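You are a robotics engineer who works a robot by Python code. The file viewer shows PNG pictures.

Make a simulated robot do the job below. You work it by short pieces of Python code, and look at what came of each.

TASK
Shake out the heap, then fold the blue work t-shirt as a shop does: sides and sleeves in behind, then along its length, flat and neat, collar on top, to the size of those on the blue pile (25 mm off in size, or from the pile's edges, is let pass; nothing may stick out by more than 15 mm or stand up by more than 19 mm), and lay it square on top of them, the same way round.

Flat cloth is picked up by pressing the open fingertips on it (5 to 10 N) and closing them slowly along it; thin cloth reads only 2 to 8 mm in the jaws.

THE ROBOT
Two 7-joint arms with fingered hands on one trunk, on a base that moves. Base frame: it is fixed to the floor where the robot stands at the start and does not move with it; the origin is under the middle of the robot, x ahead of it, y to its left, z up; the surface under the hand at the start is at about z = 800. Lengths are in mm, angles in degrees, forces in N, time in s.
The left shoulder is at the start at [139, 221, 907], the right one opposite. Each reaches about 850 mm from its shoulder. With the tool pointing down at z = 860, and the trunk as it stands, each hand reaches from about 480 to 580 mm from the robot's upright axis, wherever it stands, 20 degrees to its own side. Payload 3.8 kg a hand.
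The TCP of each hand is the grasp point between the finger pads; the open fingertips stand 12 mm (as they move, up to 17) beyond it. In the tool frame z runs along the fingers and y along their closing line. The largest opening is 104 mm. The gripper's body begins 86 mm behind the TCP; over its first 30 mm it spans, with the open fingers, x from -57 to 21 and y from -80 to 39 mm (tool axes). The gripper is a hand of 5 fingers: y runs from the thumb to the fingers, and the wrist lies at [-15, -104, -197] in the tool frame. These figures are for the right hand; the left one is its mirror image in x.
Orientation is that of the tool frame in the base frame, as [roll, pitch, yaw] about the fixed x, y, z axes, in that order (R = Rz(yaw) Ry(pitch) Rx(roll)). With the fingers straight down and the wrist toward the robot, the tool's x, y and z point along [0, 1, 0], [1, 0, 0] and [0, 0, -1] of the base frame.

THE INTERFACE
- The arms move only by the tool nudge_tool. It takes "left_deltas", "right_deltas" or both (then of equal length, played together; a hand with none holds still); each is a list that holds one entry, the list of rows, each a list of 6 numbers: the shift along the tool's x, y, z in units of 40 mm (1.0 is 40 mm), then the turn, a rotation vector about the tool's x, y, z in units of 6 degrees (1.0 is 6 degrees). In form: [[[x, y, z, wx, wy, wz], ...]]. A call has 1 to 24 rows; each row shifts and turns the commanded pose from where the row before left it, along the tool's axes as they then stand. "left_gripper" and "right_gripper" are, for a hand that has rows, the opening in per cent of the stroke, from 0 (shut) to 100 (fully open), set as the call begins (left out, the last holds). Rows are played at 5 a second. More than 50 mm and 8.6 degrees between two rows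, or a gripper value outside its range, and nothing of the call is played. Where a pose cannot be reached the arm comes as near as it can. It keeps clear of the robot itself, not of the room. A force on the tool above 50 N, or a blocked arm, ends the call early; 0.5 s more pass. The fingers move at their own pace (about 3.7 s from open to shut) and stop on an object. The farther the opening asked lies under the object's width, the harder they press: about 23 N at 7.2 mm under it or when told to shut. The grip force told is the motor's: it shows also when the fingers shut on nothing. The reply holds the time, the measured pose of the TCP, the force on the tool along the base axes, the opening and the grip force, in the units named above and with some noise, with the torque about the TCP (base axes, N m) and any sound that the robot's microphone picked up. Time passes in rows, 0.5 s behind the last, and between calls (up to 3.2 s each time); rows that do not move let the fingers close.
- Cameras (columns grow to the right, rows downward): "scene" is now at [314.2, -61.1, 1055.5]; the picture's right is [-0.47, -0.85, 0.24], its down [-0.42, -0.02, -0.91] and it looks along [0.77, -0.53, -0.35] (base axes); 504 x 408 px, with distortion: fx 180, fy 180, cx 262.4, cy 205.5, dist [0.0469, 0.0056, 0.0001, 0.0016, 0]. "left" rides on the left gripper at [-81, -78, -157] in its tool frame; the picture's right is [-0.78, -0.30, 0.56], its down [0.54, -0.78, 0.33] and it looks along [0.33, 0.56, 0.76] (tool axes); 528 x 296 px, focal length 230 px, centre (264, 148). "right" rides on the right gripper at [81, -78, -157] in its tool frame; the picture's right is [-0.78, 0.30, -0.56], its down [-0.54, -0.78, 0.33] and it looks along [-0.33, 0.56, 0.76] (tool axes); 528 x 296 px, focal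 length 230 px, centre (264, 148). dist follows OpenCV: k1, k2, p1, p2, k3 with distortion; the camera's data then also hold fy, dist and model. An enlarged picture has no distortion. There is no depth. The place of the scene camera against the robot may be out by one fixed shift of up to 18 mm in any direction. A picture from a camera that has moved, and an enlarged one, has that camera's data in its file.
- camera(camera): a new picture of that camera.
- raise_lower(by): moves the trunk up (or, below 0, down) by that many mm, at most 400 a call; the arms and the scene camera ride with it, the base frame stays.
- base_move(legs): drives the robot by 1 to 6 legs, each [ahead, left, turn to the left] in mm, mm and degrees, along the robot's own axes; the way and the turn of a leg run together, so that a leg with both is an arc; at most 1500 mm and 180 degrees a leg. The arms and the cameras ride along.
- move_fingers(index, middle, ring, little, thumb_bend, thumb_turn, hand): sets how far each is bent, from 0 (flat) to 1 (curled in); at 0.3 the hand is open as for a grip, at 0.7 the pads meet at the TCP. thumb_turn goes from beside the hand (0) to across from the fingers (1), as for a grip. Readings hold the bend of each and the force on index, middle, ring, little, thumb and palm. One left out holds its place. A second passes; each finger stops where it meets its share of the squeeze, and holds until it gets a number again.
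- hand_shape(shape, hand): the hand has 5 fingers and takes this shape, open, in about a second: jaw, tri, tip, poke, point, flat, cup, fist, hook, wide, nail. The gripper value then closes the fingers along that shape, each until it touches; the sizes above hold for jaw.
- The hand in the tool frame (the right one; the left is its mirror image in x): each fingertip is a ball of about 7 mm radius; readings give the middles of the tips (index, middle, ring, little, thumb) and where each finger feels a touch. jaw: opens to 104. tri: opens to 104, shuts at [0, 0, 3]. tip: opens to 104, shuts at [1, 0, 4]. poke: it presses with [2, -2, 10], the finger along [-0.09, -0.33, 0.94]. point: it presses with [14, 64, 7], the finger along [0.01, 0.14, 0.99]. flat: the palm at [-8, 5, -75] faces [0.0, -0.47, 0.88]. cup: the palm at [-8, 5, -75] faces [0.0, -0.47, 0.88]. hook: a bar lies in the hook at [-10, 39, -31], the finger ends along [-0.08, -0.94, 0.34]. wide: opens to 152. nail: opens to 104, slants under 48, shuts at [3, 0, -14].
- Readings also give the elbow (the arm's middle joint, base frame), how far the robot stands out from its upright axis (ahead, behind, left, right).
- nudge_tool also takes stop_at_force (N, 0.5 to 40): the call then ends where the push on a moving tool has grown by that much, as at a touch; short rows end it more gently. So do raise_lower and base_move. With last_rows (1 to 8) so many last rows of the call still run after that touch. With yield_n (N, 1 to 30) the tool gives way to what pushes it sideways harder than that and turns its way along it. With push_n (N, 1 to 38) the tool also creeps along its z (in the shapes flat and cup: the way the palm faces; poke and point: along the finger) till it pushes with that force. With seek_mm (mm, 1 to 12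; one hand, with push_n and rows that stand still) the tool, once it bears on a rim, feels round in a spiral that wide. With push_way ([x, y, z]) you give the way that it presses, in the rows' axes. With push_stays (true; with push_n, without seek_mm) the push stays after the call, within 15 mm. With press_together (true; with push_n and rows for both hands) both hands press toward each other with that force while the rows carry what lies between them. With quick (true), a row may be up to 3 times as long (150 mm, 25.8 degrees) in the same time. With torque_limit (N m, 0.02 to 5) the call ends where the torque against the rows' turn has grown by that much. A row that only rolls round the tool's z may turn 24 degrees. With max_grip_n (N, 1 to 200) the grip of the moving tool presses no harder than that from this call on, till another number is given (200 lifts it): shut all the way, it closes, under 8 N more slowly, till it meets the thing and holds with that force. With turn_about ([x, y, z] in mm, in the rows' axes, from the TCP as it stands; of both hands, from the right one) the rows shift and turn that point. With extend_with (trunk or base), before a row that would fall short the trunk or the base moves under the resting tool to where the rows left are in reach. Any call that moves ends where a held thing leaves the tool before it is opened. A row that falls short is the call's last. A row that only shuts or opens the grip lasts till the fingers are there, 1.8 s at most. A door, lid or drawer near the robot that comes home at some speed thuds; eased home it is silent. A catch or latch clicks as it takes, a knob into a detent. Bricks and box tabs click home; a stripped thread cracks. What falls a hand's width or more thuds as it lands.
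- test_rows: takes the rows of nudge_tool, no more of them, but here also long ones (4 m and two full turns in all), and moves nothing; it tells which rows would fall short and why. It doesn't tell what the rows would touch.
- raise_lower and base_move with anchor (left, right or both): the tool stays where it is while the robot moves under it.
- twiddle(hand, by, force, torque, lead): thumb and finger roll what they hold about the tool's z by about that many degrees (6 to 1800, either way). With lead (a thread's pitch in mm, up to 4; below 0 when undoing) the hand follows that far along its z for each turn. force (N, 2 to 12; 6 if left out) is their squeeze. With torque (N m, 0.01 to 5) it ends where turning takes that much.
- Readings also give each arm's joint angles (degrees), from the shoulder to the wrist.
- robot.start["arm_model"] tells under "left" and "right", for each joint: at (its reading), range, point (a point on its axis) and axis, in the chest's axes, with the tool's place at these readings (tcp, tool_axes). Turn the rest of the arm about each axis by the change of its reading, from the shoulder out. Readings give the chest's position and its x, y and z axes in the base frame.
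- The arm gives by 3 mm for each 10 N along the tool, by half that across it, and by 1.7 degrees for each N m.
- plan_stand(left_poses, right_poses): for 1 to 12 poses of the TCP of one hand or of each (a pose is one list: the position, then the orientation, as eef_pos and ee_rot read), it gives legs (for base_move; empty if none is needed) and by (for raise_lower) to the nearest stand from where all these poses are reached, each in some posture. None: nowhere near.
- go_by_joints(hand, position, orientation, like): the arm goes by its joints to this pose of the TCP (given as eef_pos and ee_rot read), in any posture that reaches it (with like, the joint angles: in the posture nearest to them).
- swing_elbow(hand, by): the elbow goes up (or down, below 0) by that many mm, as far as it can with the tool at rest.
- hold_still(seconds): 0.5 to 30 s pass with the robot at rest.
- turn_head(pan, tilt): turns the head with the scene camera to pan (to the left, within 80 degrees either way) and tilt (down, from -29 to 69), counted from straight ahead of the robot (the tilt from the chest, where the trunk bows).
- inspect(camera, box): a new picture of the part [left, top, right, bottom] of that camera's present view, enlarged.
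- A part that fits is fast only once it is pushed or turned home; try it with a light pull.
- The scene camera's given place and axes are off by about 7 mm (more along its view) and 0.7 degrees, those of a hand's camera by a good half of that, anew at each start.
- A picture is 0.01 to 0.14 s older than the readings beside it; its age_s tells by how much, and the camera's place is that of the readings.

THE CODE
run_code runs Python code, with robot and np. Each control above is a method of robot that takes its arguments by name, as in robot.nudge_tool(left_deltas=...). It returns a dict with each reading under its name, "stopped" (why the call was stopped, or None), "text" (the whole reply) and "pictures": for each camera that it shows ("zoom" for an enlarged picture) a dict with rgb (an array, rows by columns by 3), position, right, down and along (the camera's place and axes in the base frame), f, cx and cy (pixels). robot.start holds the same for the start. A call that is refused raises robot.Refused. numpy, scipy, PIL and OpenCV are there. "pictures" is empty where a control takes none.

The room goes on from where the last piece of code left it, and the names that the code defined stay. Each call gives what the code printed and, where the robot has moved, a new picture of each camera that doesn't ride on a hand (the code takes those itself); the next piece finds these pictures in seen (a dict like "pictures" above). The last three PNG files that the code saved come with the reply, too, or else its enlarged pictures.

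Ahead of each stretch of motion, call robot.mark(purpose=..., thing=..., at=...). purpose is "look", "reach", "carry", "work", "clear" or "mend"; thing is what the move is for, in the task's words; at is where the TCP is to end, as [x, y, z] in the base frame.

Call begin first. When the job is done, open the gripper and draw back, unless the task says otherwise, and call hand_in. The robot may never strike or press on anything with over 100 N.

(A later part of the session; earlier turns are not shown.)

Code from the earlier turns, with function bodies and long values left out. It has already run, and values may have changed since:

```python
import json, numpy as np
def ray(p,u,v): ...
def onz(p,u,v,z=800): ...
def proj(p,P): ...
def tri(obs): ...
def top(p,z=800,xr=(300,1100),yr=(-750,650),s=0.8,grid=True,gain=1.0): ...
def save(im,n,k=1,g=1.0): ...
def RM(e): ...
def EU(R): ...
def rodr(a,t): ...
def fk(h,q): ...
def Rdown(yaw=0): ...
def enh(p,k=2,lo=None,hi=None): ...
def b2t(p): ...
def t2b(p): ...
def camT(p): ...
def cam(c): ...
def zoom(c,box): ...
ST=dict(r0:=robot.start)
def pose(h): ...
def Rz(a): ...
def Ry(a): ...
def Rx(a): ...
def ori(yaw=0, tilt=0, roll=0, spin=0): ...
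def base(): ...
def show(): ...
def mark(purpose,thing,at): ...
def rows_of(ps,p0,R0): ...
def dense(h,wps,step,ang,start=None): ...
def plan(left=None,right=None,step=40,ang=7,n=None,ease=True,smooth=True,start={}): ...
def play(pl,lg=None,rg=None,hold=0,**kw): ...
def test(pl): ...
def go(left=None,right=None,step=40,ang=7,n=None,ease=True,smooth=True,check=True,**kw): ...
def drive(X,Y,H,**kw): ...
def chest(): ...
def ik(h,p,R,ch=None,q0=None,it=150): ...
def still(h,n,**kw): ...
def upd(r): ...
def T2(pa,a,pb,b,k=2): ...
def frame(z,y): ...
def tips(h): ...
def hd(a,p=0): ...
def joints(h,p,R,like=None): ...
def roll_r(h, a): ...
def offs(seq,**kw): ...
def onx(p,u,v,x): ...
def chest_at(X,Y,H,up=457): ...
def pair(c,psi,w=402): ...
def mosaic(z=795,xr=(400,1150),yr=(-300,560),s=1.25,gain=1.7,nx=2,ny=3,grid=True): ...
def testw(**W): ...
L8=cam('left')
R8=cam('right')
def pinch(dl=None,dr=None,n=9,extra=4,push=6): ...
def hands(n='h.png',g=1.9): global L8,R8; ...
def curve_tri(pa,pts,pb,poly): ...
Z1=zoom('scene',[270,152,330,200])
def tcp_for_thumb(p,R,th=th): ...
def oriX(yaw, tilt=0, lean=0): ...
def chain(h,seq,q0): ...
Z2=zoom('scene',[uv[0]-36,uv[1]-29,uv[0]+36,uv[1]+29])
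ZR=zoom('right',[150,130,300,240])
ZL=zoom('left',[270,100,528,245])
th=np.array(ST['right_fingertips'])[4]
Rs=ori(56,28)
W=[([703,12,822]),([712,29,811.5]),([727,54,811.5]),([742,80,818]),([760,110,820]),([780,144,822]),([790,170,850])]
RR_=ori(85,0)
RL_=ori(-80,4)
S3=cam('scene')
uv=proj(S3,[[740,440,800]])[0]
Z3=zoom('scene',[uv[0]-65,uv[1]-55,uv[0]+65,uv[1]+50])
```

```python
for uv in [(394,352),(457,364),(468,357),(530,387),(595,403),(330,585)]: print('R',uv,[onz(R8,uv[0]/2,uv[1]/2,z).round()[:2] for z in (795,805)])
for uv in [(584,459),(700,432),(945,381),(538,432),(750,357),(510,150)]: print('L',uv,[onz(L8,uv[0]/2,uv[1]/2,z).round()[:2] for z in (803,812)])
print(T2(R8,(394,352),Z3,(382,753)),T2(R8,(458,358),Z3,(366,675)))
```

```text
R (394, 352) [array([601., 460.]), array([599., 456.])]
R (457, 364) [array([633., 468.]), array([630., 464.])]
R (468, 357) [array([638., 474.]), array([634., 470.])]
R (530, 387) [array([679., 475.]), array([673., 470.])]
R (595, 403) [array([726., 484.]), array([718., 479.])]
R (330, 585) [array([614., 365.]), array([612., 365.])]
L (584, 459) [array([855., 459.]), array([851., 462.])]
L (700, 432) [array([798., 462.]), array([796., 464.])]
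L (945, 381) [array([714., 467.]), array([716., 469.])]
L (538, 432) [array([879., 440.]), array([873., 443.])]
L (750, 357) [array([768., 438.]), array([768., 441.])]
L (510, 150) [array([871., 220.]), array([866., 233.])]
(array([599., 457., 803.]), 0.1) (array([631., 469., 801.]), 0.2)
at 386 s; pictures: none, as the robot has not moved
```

```python
RR_=ori(86,-3)
go(right=[([643,456,813],RR_)],left=[([845,439,823],RL_)],step=14)
still(['left','right'],5,push_n=6); show(); print(tips('left').round(),tips('right').round())
print(ST['left_finger forces'] if 'left_finger forces' in ST else [k for k in ST if 'left' in k])
hands()
```

```text
t=388.7 stop=None base=[218.5 277.3   0. ] trunk=[-200.0, 256.0]
 l p=[844.5 438.3 817.4] z=[ 0.01 -0.07 -1.  ] y=[ 0.17 -0.98  0.07] F=[-0.7  0.8  6. ] open=51.3 grip=0.0 ff=[0.1, 0.0, 0.0, 0.1, 4.7, 0.0] q=[67, 26, -42, 56, 86, -79, -68]
 r p=[642.5 455.8 808.4] z=[-0.   -0.05 -1.  ] y=[ 0.07  1.   -0.05] F=[ 0.6 -0.5  6.3] open=52.0 grip=0.1 ff=[3.7, 0.3, 0.1, 0.0, 0.0, 0.0] q=[56, 1, -60, 87, 53, -76, -20]

[[845. 405. 816.]
 [861. 408. 816.]
 [877. 411. 820.]
 [891. 411. 832.]
 [839. 471. 812.]] [[639. 489. 803.]
 [656. 487. 802.]
 [673. 487. 807.]
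 [687. 488. 819.]
 [641. 421. 807.]]
[0.1, 0.0, 0.0, 0.1, 4.7, 0.0]
at 389 s; pictures: scene, h.png
```

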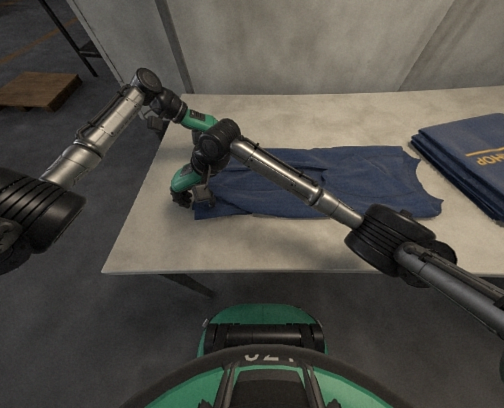

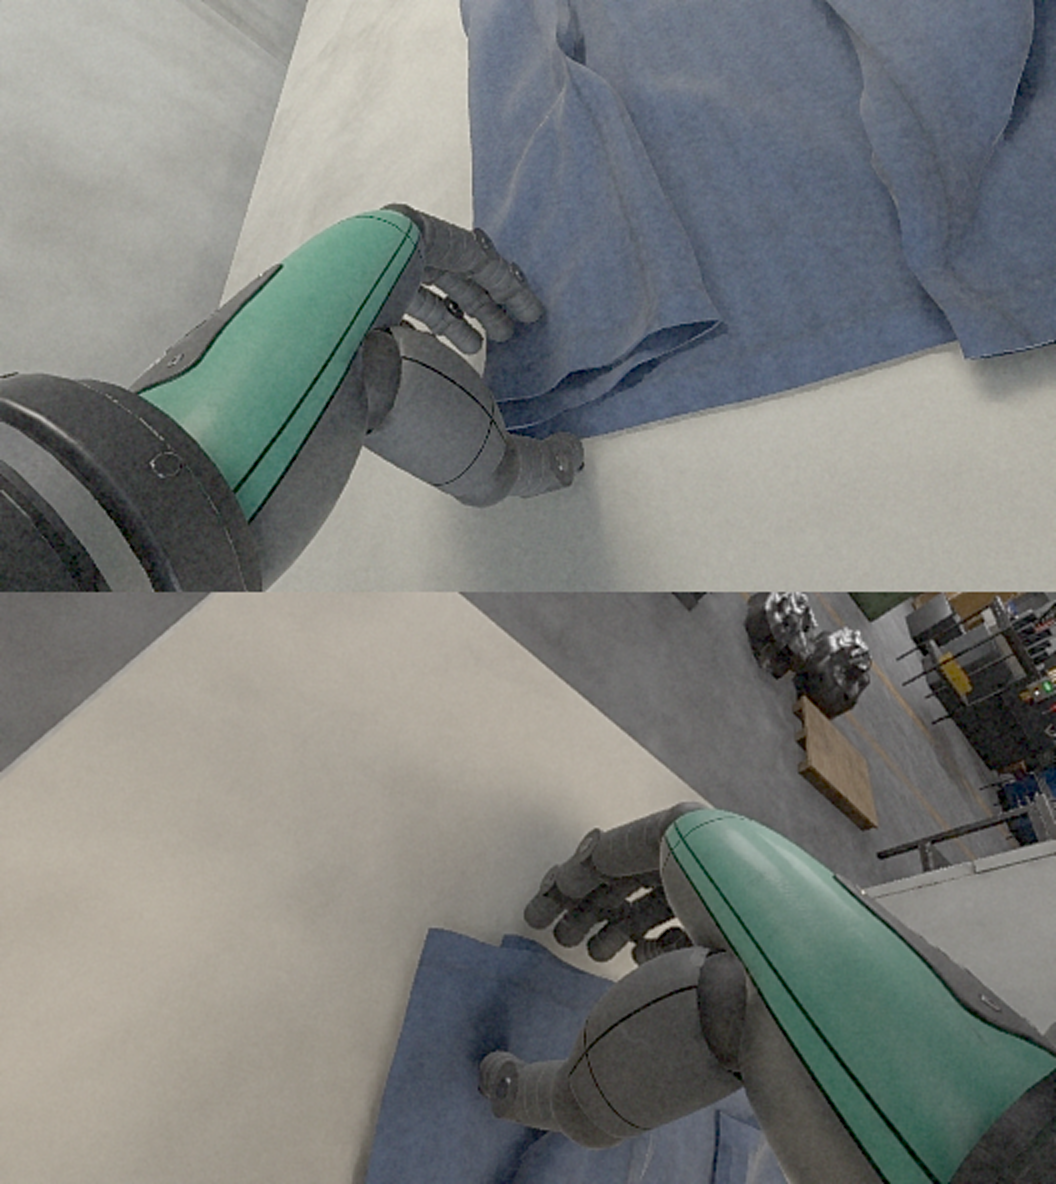

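```python
def pinch2(dl=None,dr=None,wl=0,wr=0,n=9,extra=4,push=6,k=2):
    a={}
    for h,d,w in(('left',dl,wl),('right',dr,wr)):
        if d is None: continue
        a[h+'_deltas']=[[[0,d/n/40,0,(w/k/6 if i<k else 0),0,0] for i in range(n)]+[[0.]*6]*extra];a[h+'_gripper']=0
    return upd(robot.nudge_tool(push_n=push,**a))
pinch2(24,-25,2,-1.5); show(); hands()
S3=cam('scene'); uv=proj(S3,[[740,440,800]])[0]
Z3=zoom('scene',[uv[0]-65,uv[1]-55,uv[0]+65,uv[1]+50]); save(enh(Z3),'z.png')
```

```text
t=391.8 stop=None base=[218.5 277.3   0. ] trunk=[-200.0, 256.0]
 l p=[849.  414.5 818.7] z=[ 0.01 -0.04 -1.  ] y=[ 0.17 -0.98  0.04] F=[-0.1  0.7  6.7] open=0.0 grip=22.6 ff=[0.0, 0.1, 0.0, 0.1, 0.0, 0.0] q=[68, 24, -44, 55, 83, -79, -65]
 r p=[640.4 431.3 810. ] z=[ 0.   -0.02 -1.  ] y=[ 0.07  1.   -0.02] F=[0.2 0.9 7. ] open=0.0 grip=22.9 ff=[0.0, 0.0, 0.0, 0.0, 0.1, 0.0] q=[54, 6, -58, 93, 55, -76, -21]
at 392 s; pictures: scene, h.png, z.png
```

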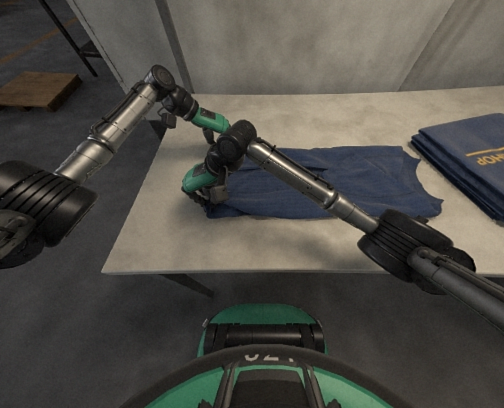

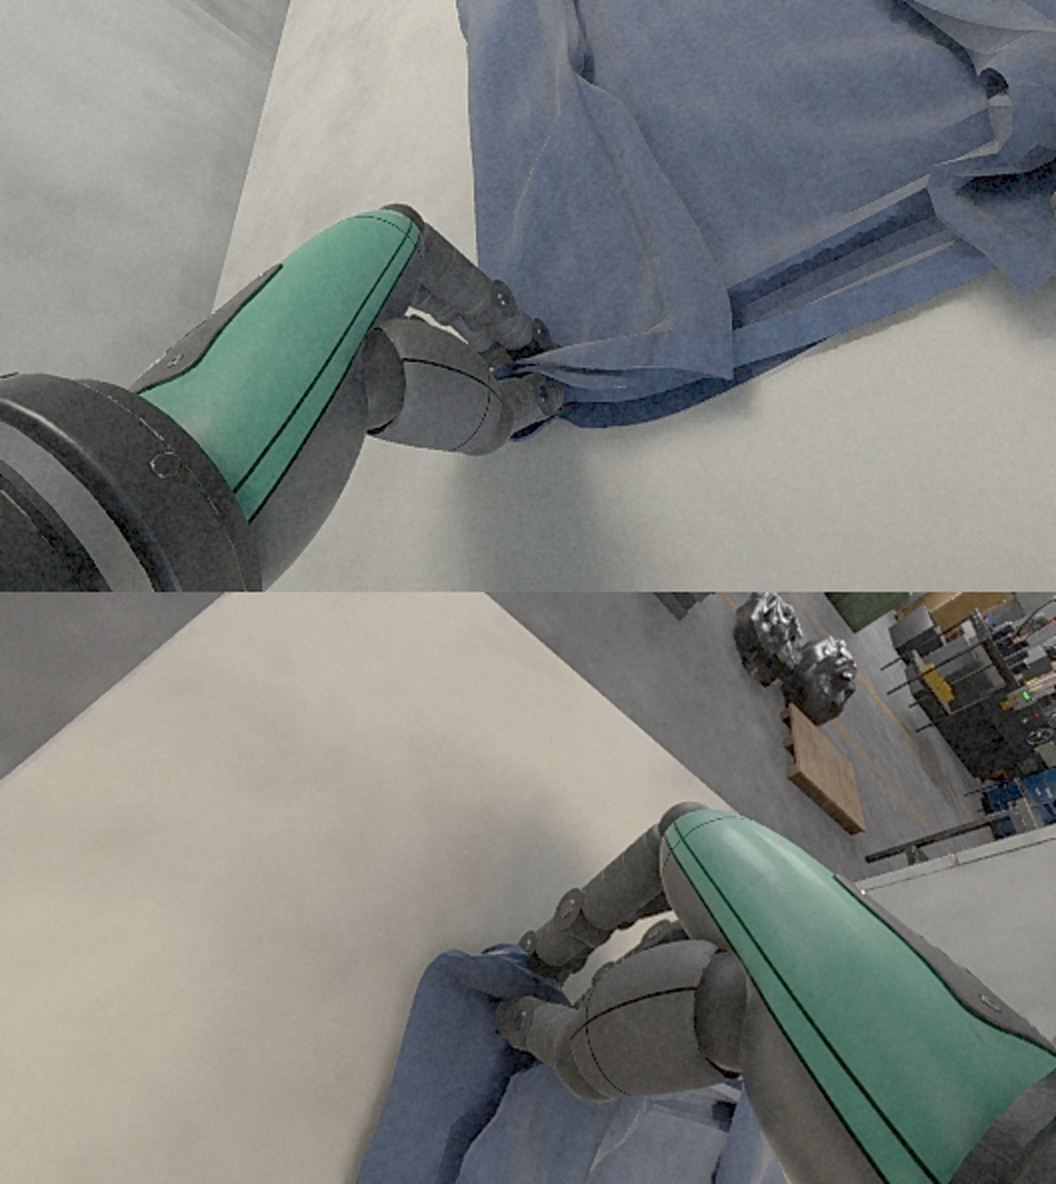

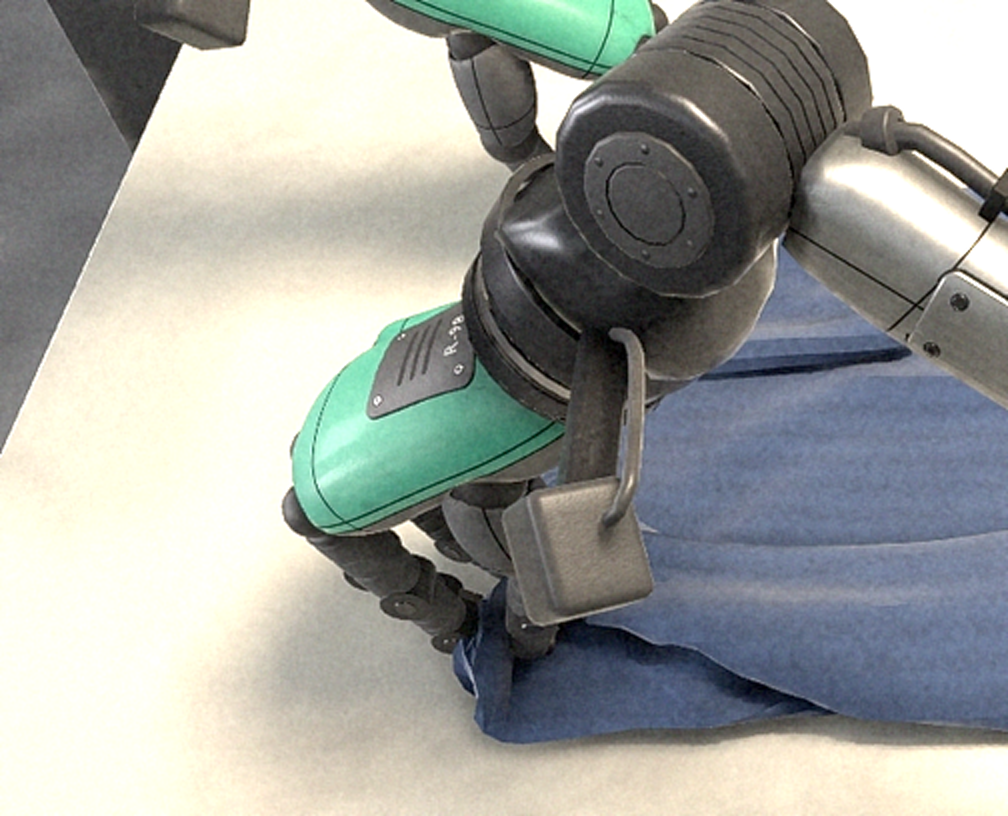

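```python
mark('work','blue work t-shirt, length fold',[640,-120,830])
PL0,_=pose('left');PR0,_=pose('right')
go(left=[(PL0+[0,-30,55],ori(-82,5))],right=[(PR0+[0,-30,55],ori(86,0))],step=20)
show(); hands()
S3=cam('scene'); uv=proj(S3,[[740,400,820]])[0]
Z3=zoom('scene',[uv[0]-65,uv[1]-55,uv[0]+65,uv[1]+50]); save(enh(Z3),'z.png')
```

```text
t=393.6 stop=None base=[218.5 277.3   0. ] trunk=[-200.0, 256.0]
 l p=[849.  384.2 869.4] z=[ 0.01 -0.08 -1.  ] y=[ 0.14 -0.99  0.08] F=[-1.  -0.2 -0.3] open=0.0 grip=22.7 ff=[0.0, 0.0, 0.1, 0.0, 0.0, 0.1] q=[72, 22, -42, 57, 84, -82, -61]
 r p=[641.4 400.3 860.6] z=[-0.01 -0.   -1.  ] y=[ 0.06  1.   -0.  ] F=[ 0.3  0.2 -0.5] open=0.0 grip=22.9 ff=[0.0, 0.0, 0.1, 0.1, 0.0, 0.1] q=[56, 10, -53, 100, 60, -82, -20]
at 394 s; pictures: scene, h.png, z.png
```

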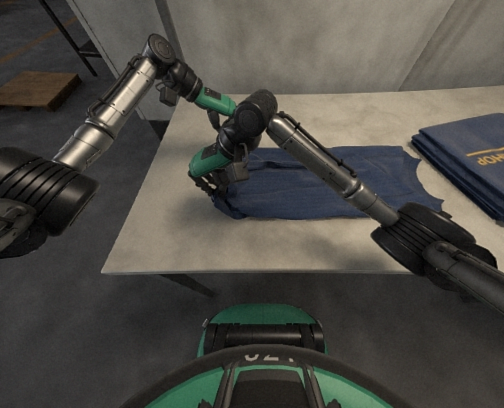

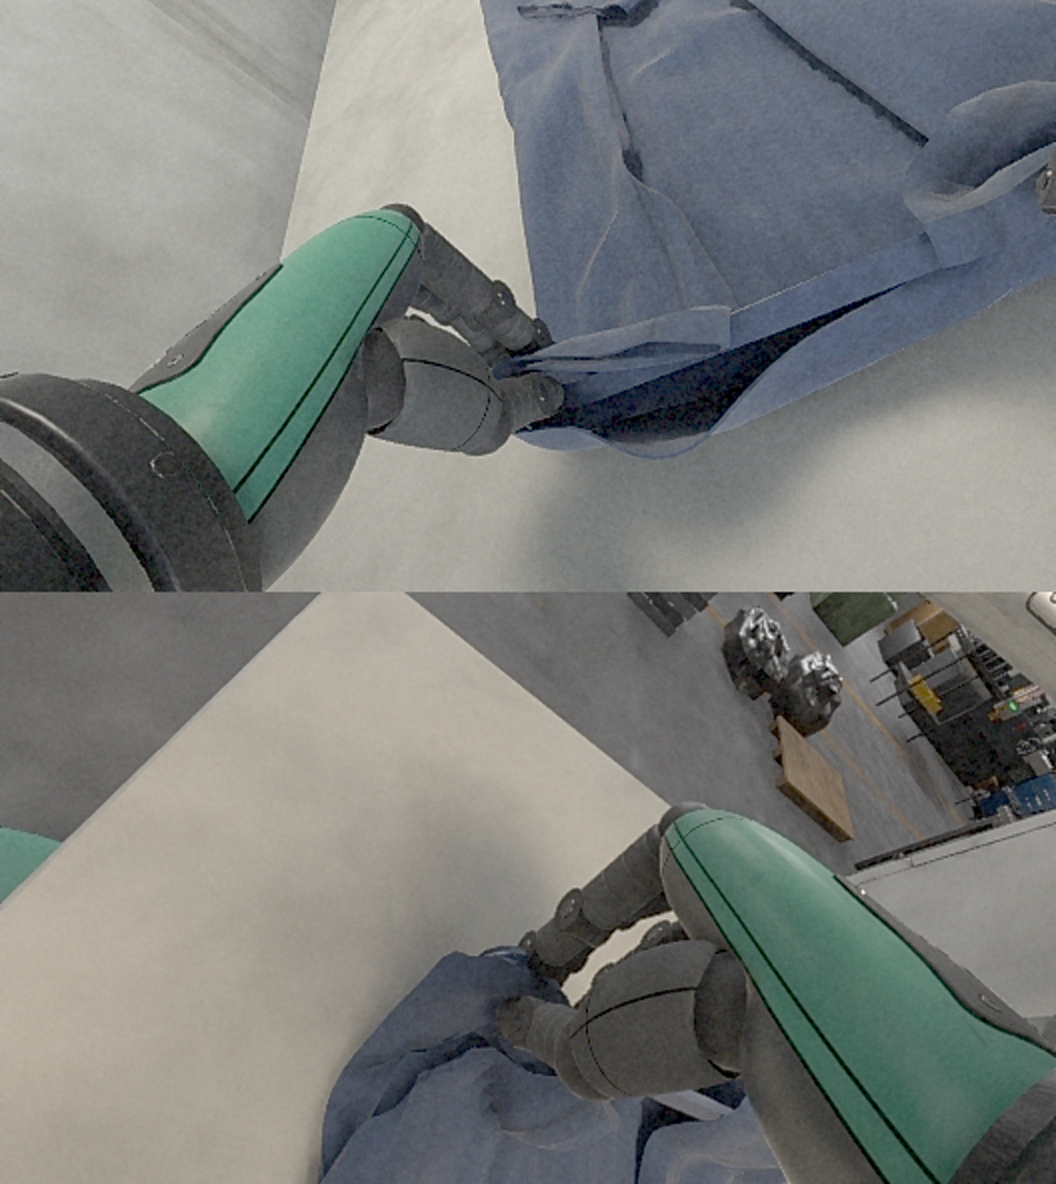

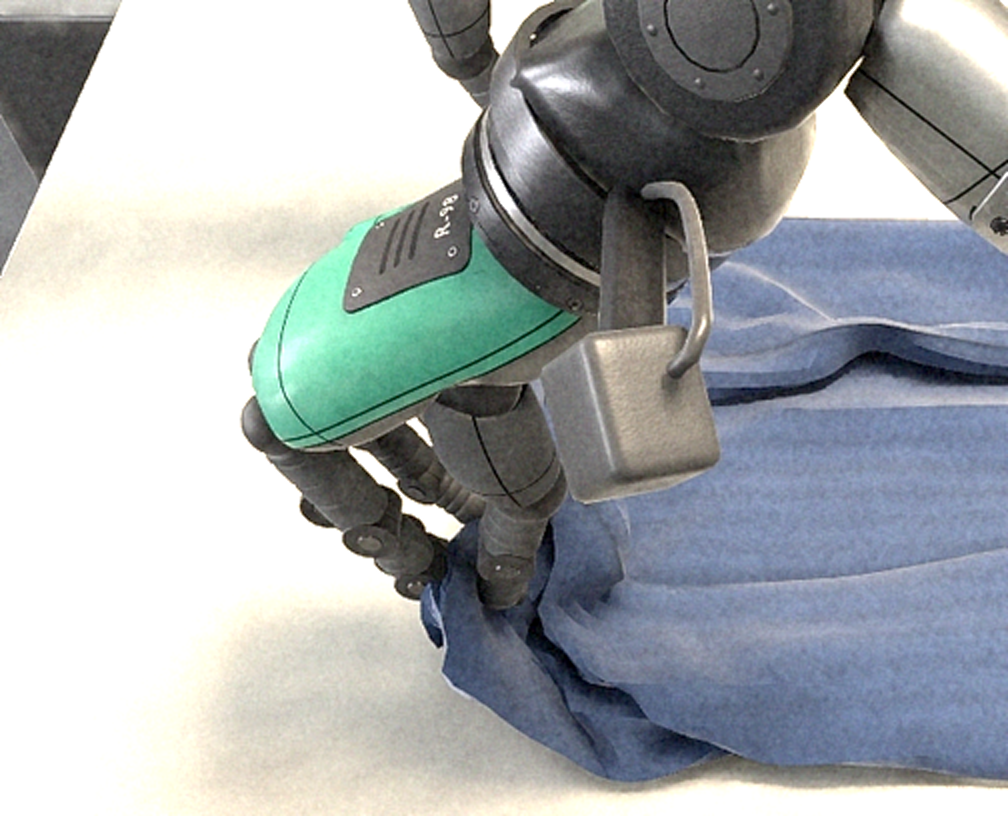

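```python
go(left=[(PL0+[0,-78,130],ori(-82,10)),(PL0+[2,-130,200],ori(-82,12))],right=[(PR0+[0,-80,130],ori(86,3)),(PR0+[-2,-135,200],ori(86,8))],step=28)
show(); hands()
S3=cam('scene'); save(S3,'s.png',2,1.5)
```

```text
t=395.9 stop=None base=[218.5 277.3   0. ] trunk=[-200.0, 256.0]
 l p=[ 851.   285.5 1019.1] z=[ 0.03 -0.2  -0.98] y=[ 0.13 -0.97  0.21] F=[-0.7 -0.   0.3] open=0.0 grip=23.6 ff=[0.0, 0.0, 0.0, 0.0, 0.0, 0.1] q=[85, 12, -41, 55, 87, -84, -49]
 r p=[ 637.2  296.1 1010.1] z=[ 0.01  0.14 -0.99] y=[0.07 0.99 0.14] F=[ 1.1  0.3 -0.4] open=0.0 grip=22.5 ff=[0.1, 0.0, 0.0, 0.1, 0.0, 0.1] q=[60, 22, -32, 115, 79, -94, -16]
at 396 s; pictures: scene, h.png, s.png
```

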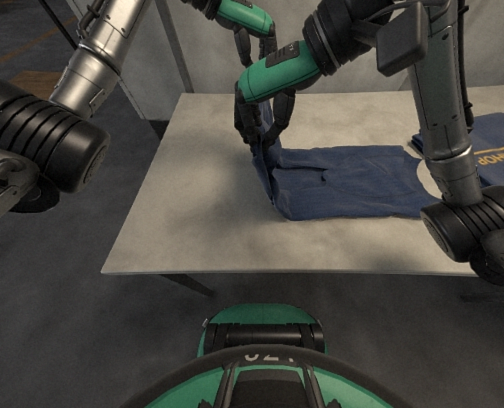

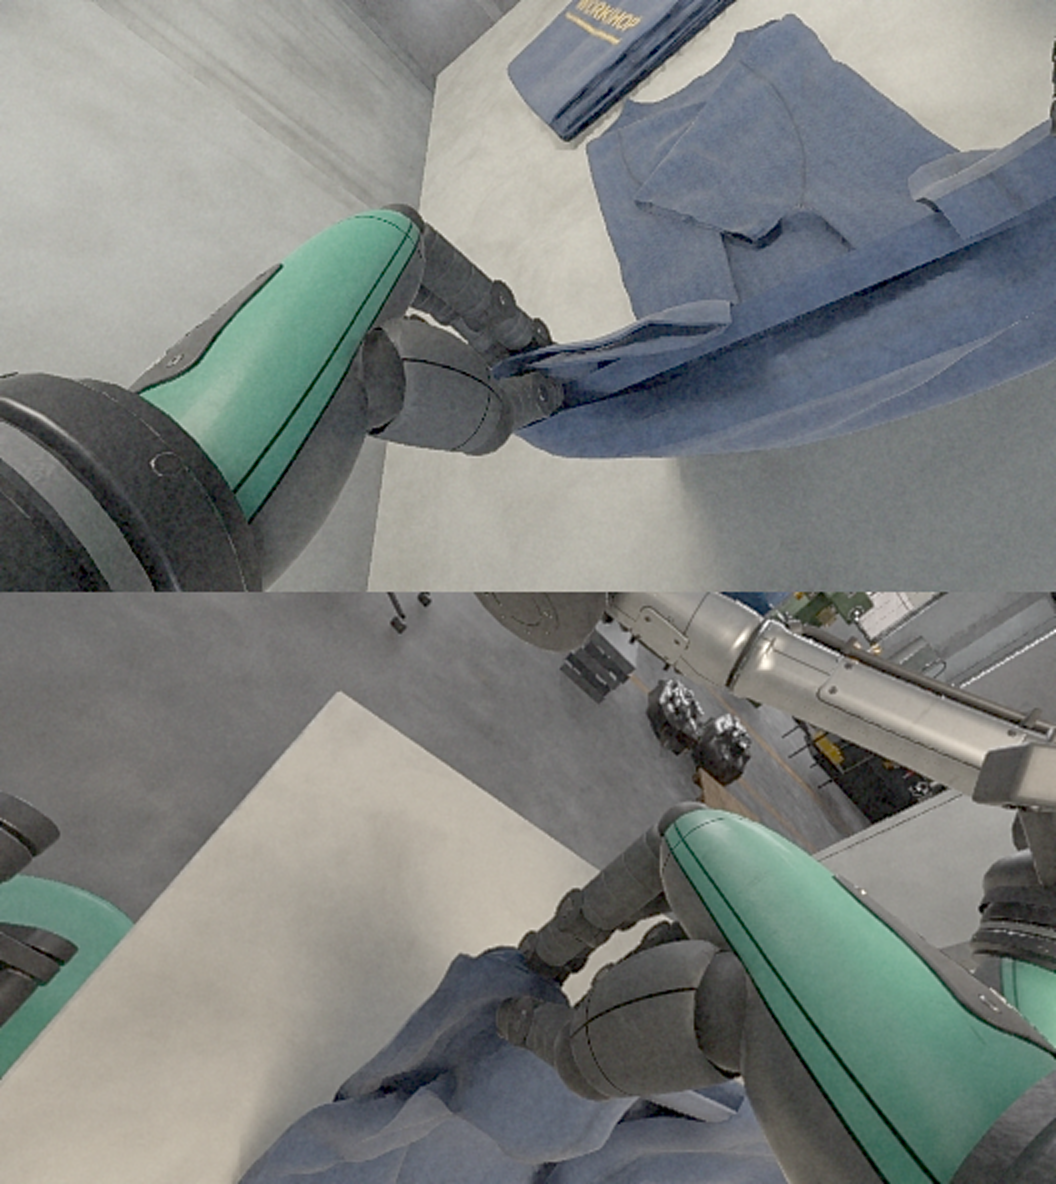

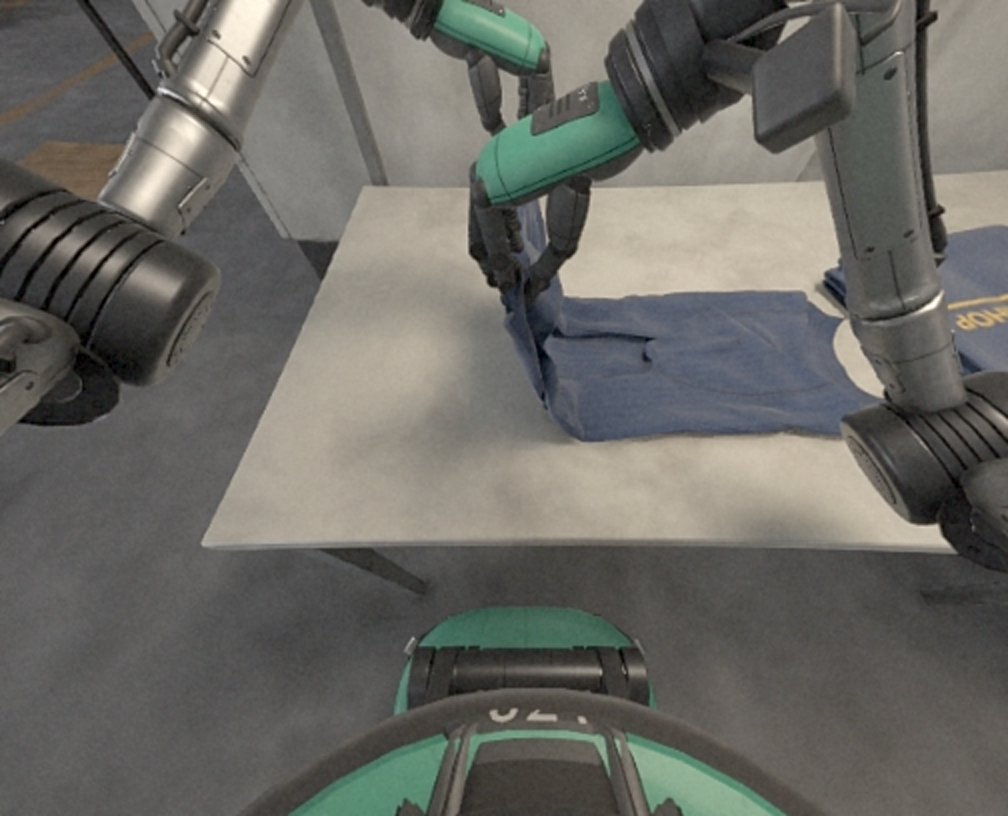

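```python
drive(219,20,0); show(); hands()
S3=cam('scene'); save(S3,'s.png',2,1.5)
uv=proj(S3,[[740,80,860]])[0]
Z3=zoom('scene',[uv[0]-85,uv[1]-70,uv[0]+85,uv[1]+70]); save(enh(Z3),'z.png')
```

```text
t=398.5 stop=None base=[221.4  32.4  -0.4] trunk=[-200.0, 256.0]
 l p=[ 851.    31.8 1018.6] z=[ 0.03 -0.2  -0.98] y=[ 0.13 -0.97  0.21] F=[-1.3 -0.5 -0.2] open=0.0 grip=22.6 ff=[0.1, 0.1, 0.1, 0.0, 0.0, 0.0] q=[85, 12, -41, 55, 87, -84, -49]
 r p=[ 637.2   43.9 1010. ] z=[ 0.01  0.14 -0.99] y=[0.07 0.99 0.14] F=[ 0.9  0.2 -0.1] open=0.0 grip=22.7 ff=[0.0, 0.0, 0.0, 0.1, 0.0, 0.0] q=[60, 21, -32, 115, 79, -94, -16]
at 399 s; pictures: scene, h.png, s.png, z.png
```

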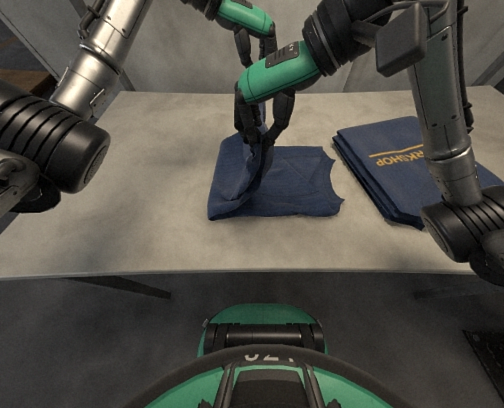

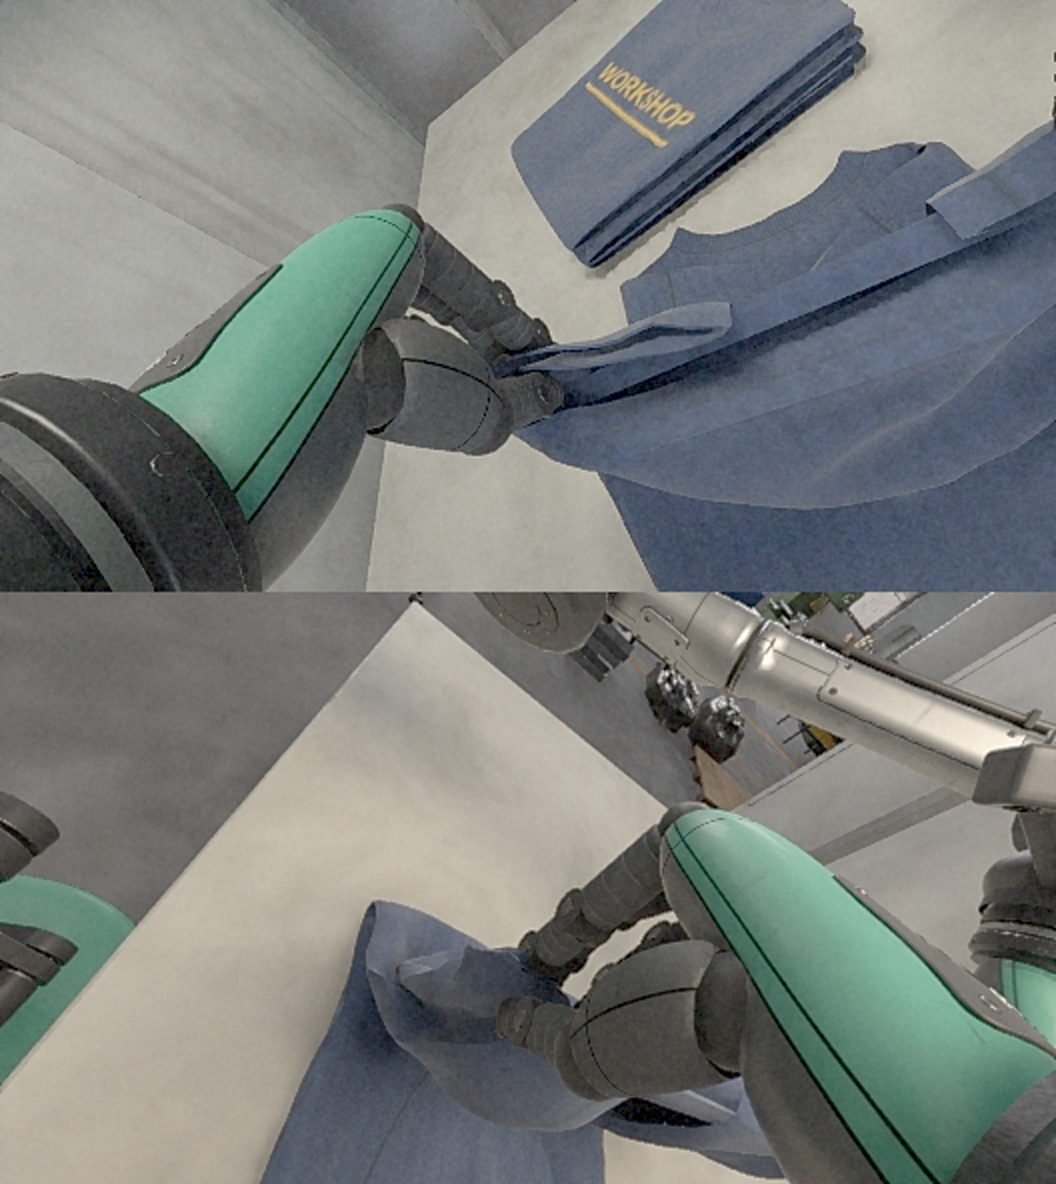

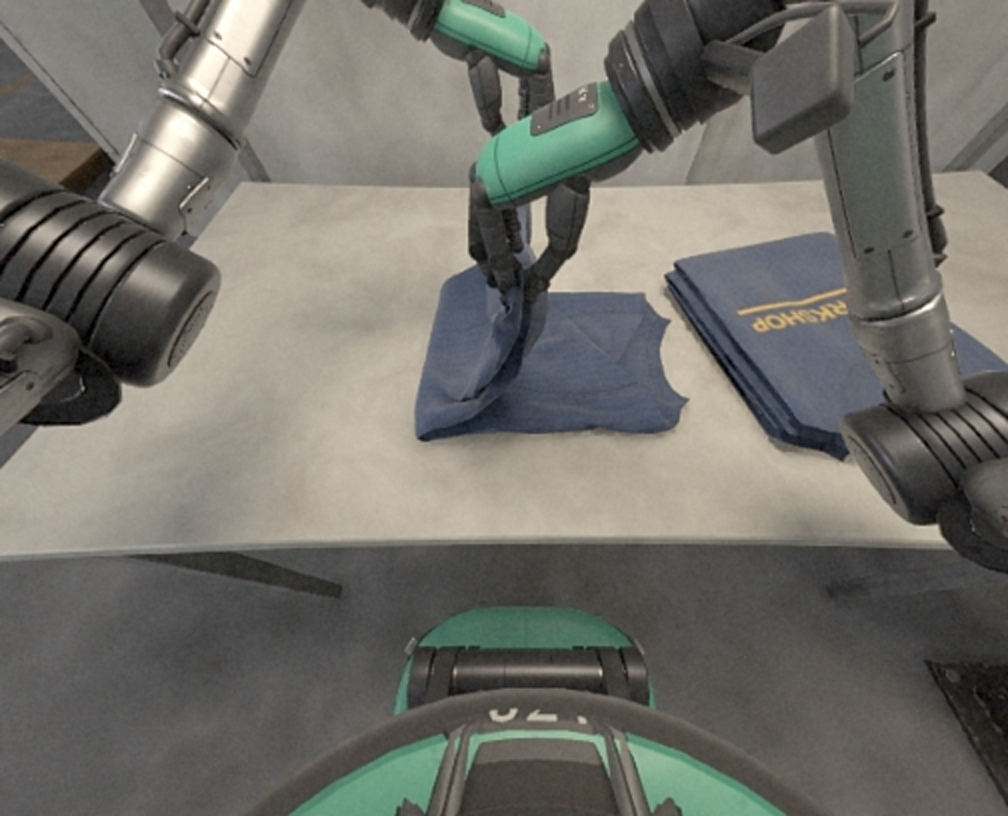

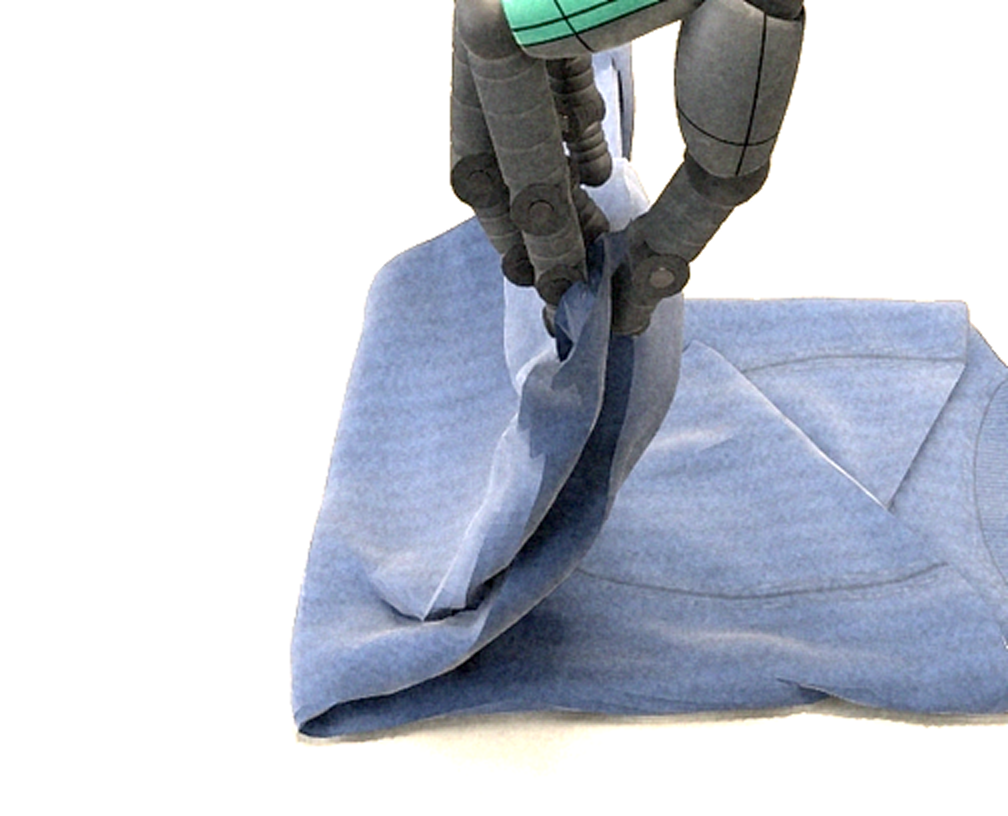

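```python
print('fold near',T2(Z3,(298,733),R8,(375,311)), onz(Z3,298/2,733/2,800).round(), onz(Z3,372/2,285/2,815).round(), onz(Z3,330/2,490/2,812).round())
im,ps=mosaic(z=800,xr=(500,1000),yr=(-330,330),s=1.6); save(im,'m.png')
print('collar',T2(S3,(671,321),L8,(680,228)),T2(S3,(690,399),L8,(842,152)))
```

```text
fold near (array([602., 170., 801.]), 0.8) [602. 169. 800.] [879. 166. 815.] [730. 170. 812.]
collar (array([ 798., -198.,  818.]), 2.6) (array([ 657., -194.,  811.]), 1.5)
at 399 s; pictures: m.png
```

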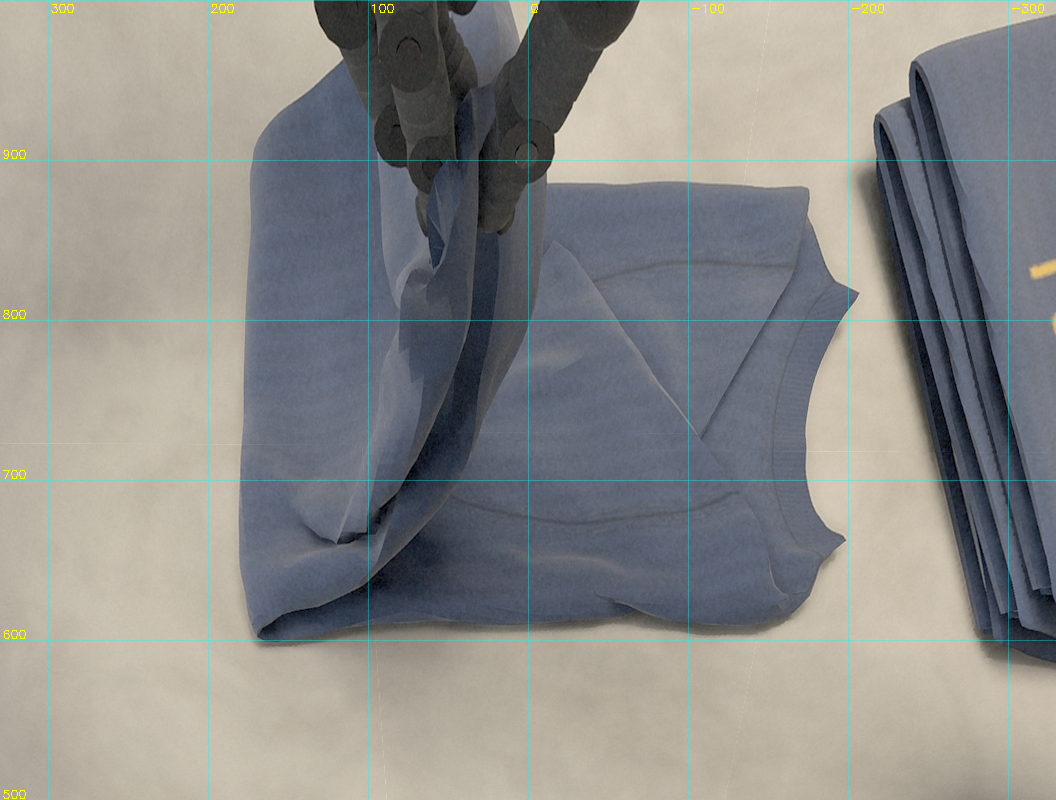

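```python
WL=[([851,-42,940],oriX(-82,6,4)),([850,-96,852],oriX(-83,0,8))]
WR=[([638,-45,932],ori(87,12)),([639,-112,840],ori(88,15))]
print(testw(left=WL+[([850,-160,852],oriX(-83,0,10))],right=WR+[([639,-190,840],ori(88,15))]))
go(left=WL,right=WR,step=24)
show(); hands()
im,ps=mosaic(z=805,xr=(500,1000),yr=(-330,330),s=1.6); save(im,'m.png')
```

```text
every row is in reach
t=401.9 stop=None base=[221.4  32.4  -0.4] trunk=[-200.0, 256.0]
 l p=[850.1 -95.7 852.2] z=[ 0.15  0.   -0.99] y=[ 0.12 -0.99  0.02] F=[-1.5 -0.1  0. ] open=0.0 grip=22.9 ff=[0.1, 0.0, 0.1, 0.0, 0.0, 0.1] q=[82, -4, -63, 42, 79, -62, -50]
 r p=[ 638.8 -111.6  839.3] z=[ 0.01  0.26 -0.97] y=[0.04 0.97 0.26] F=[0.4 0.8 0. ] open=0.0 grip=23.2 ff=[0.0, 0.0, 0.0, 0.1, 0.1, 0.0] q=[22, 41, -12, 112, 91, -83, -57]
at 404 s; pictures: scene, h.png, m.png
```

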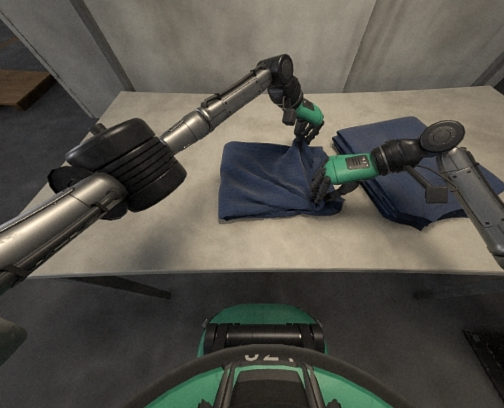

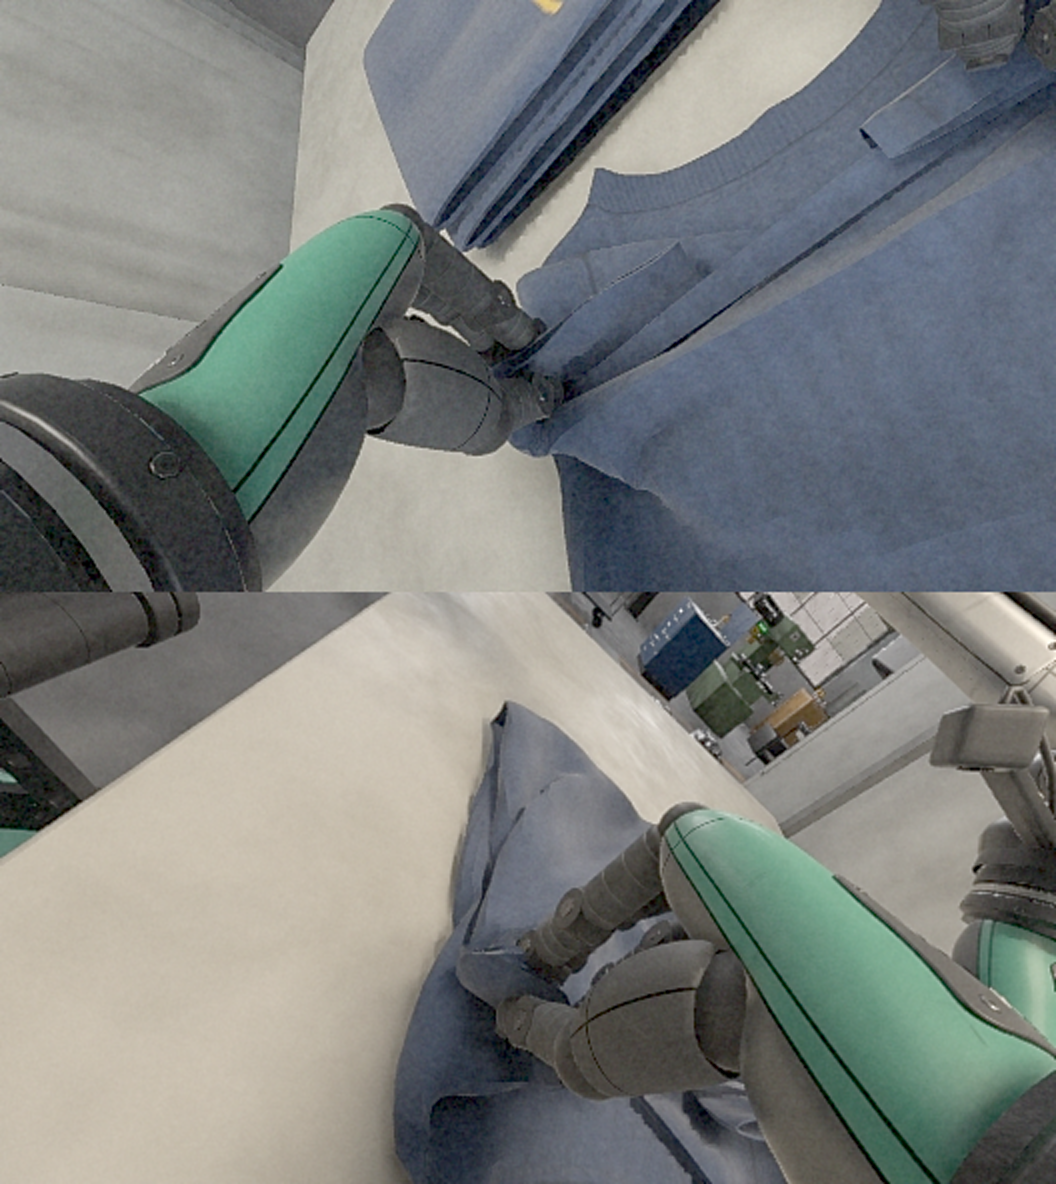

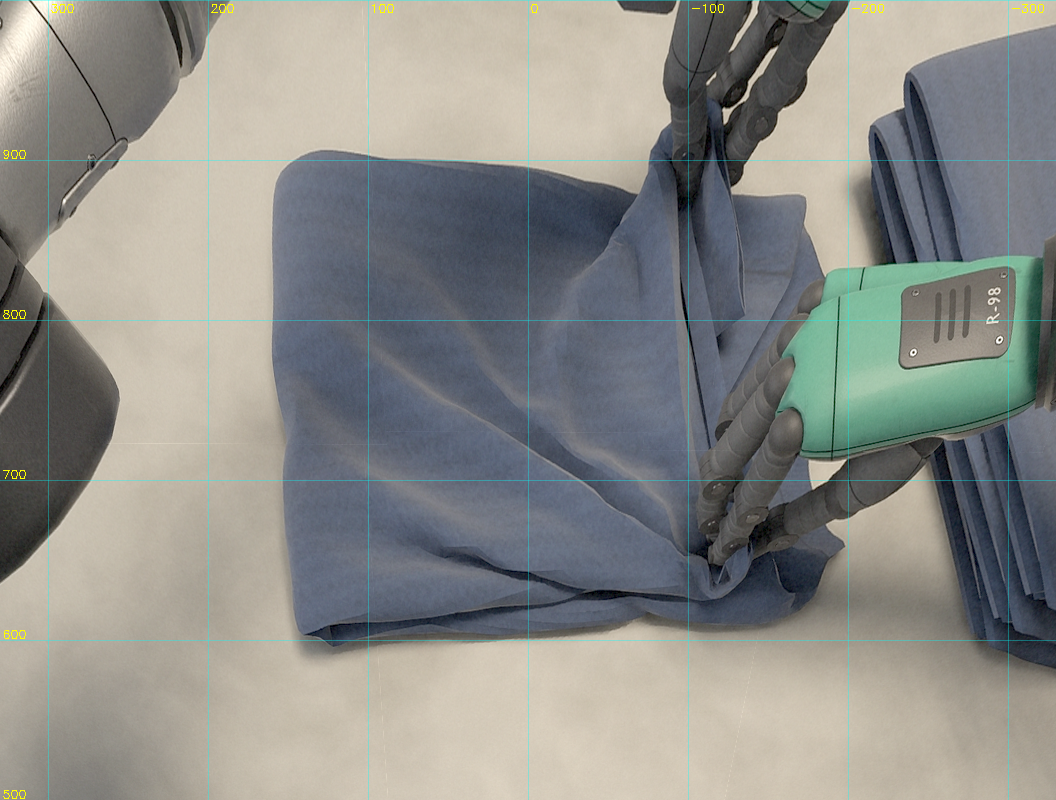

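```python
RL_=oriX(-83,0,8);RR_=ori(88,15)
go(left=[([851,-104,843],RL_)],right=[([637,-113,832],RR_)],n=2)
mark('clear','blue work t-shirt, hem',[636,-185,870])
go(left=[([851,-120,843],RL_)],right=[([637,-129,831],RR_)],n=6,ease=False,lg=30,rg=30)
go(left=[([851,-150,843],RL_),([851,-166,852],RL_),([851,-170,885],RL_)],right=[([636,-162,830],RR_),([636,-182,838],RR_),([636,-195,880],RR_)],step=14)
show(); hands()
im,ps=mosaic(z=810,xr=(500,1000),yr=(-330,330),s=1.6); save(im,'m.png')
```

```text
Traceback (most recent call last):
  File "code130", line 5, in <module>
    go(left=[([851,-150,843],RL_),([851,-166,852],RL_),([851,-170,885],RL_)],right=[([636,-162,830],RR_),([636,-182,838],RR_),([636,-195,880],RR_)],step=14)
    ~~^^^^^^^^^^^^^^^^^^^^^^^^^^^^^^^^^^^^^^^^^^^^^^^^^^^^^^^^^^^^^^^^^^^^^^^^^^^^^^^^^^^^^^^^^^^^^^^^^^^^^^^^^^^^^^^^^^^^^^^^^^^^^^^^^^^^^^^^^^^^^^^^^^^^^^
  File "code8", line 92, in go
    if 'every row is in reach' not in t or 'fall short' in t: raise Exception(t)
                                                              ^^^^^^^^^^^^^^^^^^
Exception: left hand would fall short: row 3, 4 (row 3: joint 2 at its end (1 is at the shoulder); short by 5.0 mm and 0.0 degrees; the last pose is in reach with the trunk moved by -50.0 mm; with extend_with the robot looks for a place from which the rows are in reach)
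at 410 s; pictures: scene
```

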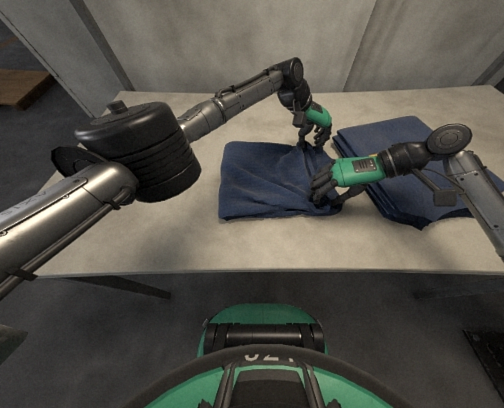

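```python
show(); hands()
S3=cam('scene'); uv=proj(S3,[[750,-110,820]])[0]
Z3=zoom('scene',[uv[0]-55,uv[1]-50,uv[0]+55,uv[1]+45]); save(enh(Z3),'z.png')
WL=[([851,-150,844],oriX(-80,8,10)),([851,-168,854],oriX(-78,13,12)),([851,-172,885],oriX(-78,13,12))]
WR=[([636,-162,830],RR_),([636,-182,838],RR_),([636,-195,880],RR_)]
print(test(plan(left=WL,right=WR,step=14)))
```

```text
t=410.1 stop=None base=[221.4  32.4  -0.4] trunk=[-200.0, 256.0]
 l p=[ 850.7 -120.   843. ] z=[ 0.14 -0.01 -0.99] y=[ 0.12 -0.99  0.02] F=[-0.3  0.1 -0.1] open=31.6 grip=0.1 ff=[0.1, 0.0, 0.1, 0.0, 0.0, 0.1] q=[88, -10, -77, 30, 96, -56, -55]
 r p=[ 637.2 -128.6  831.1] z=[ 0.01  0.26 -0.97] y=[0.03 0.97 0.26] F=[0.1 0.1 0. ] open=32.6 grip=0.0 ff=[0.1, 0.1, 0.0, 0.1, 0.0, 0.1] q=[21, 42, -10, 111, 93, -84, -60]

(9, 'every row is in reach')
at 411 s; pictures: scene, h.png, z.png
```

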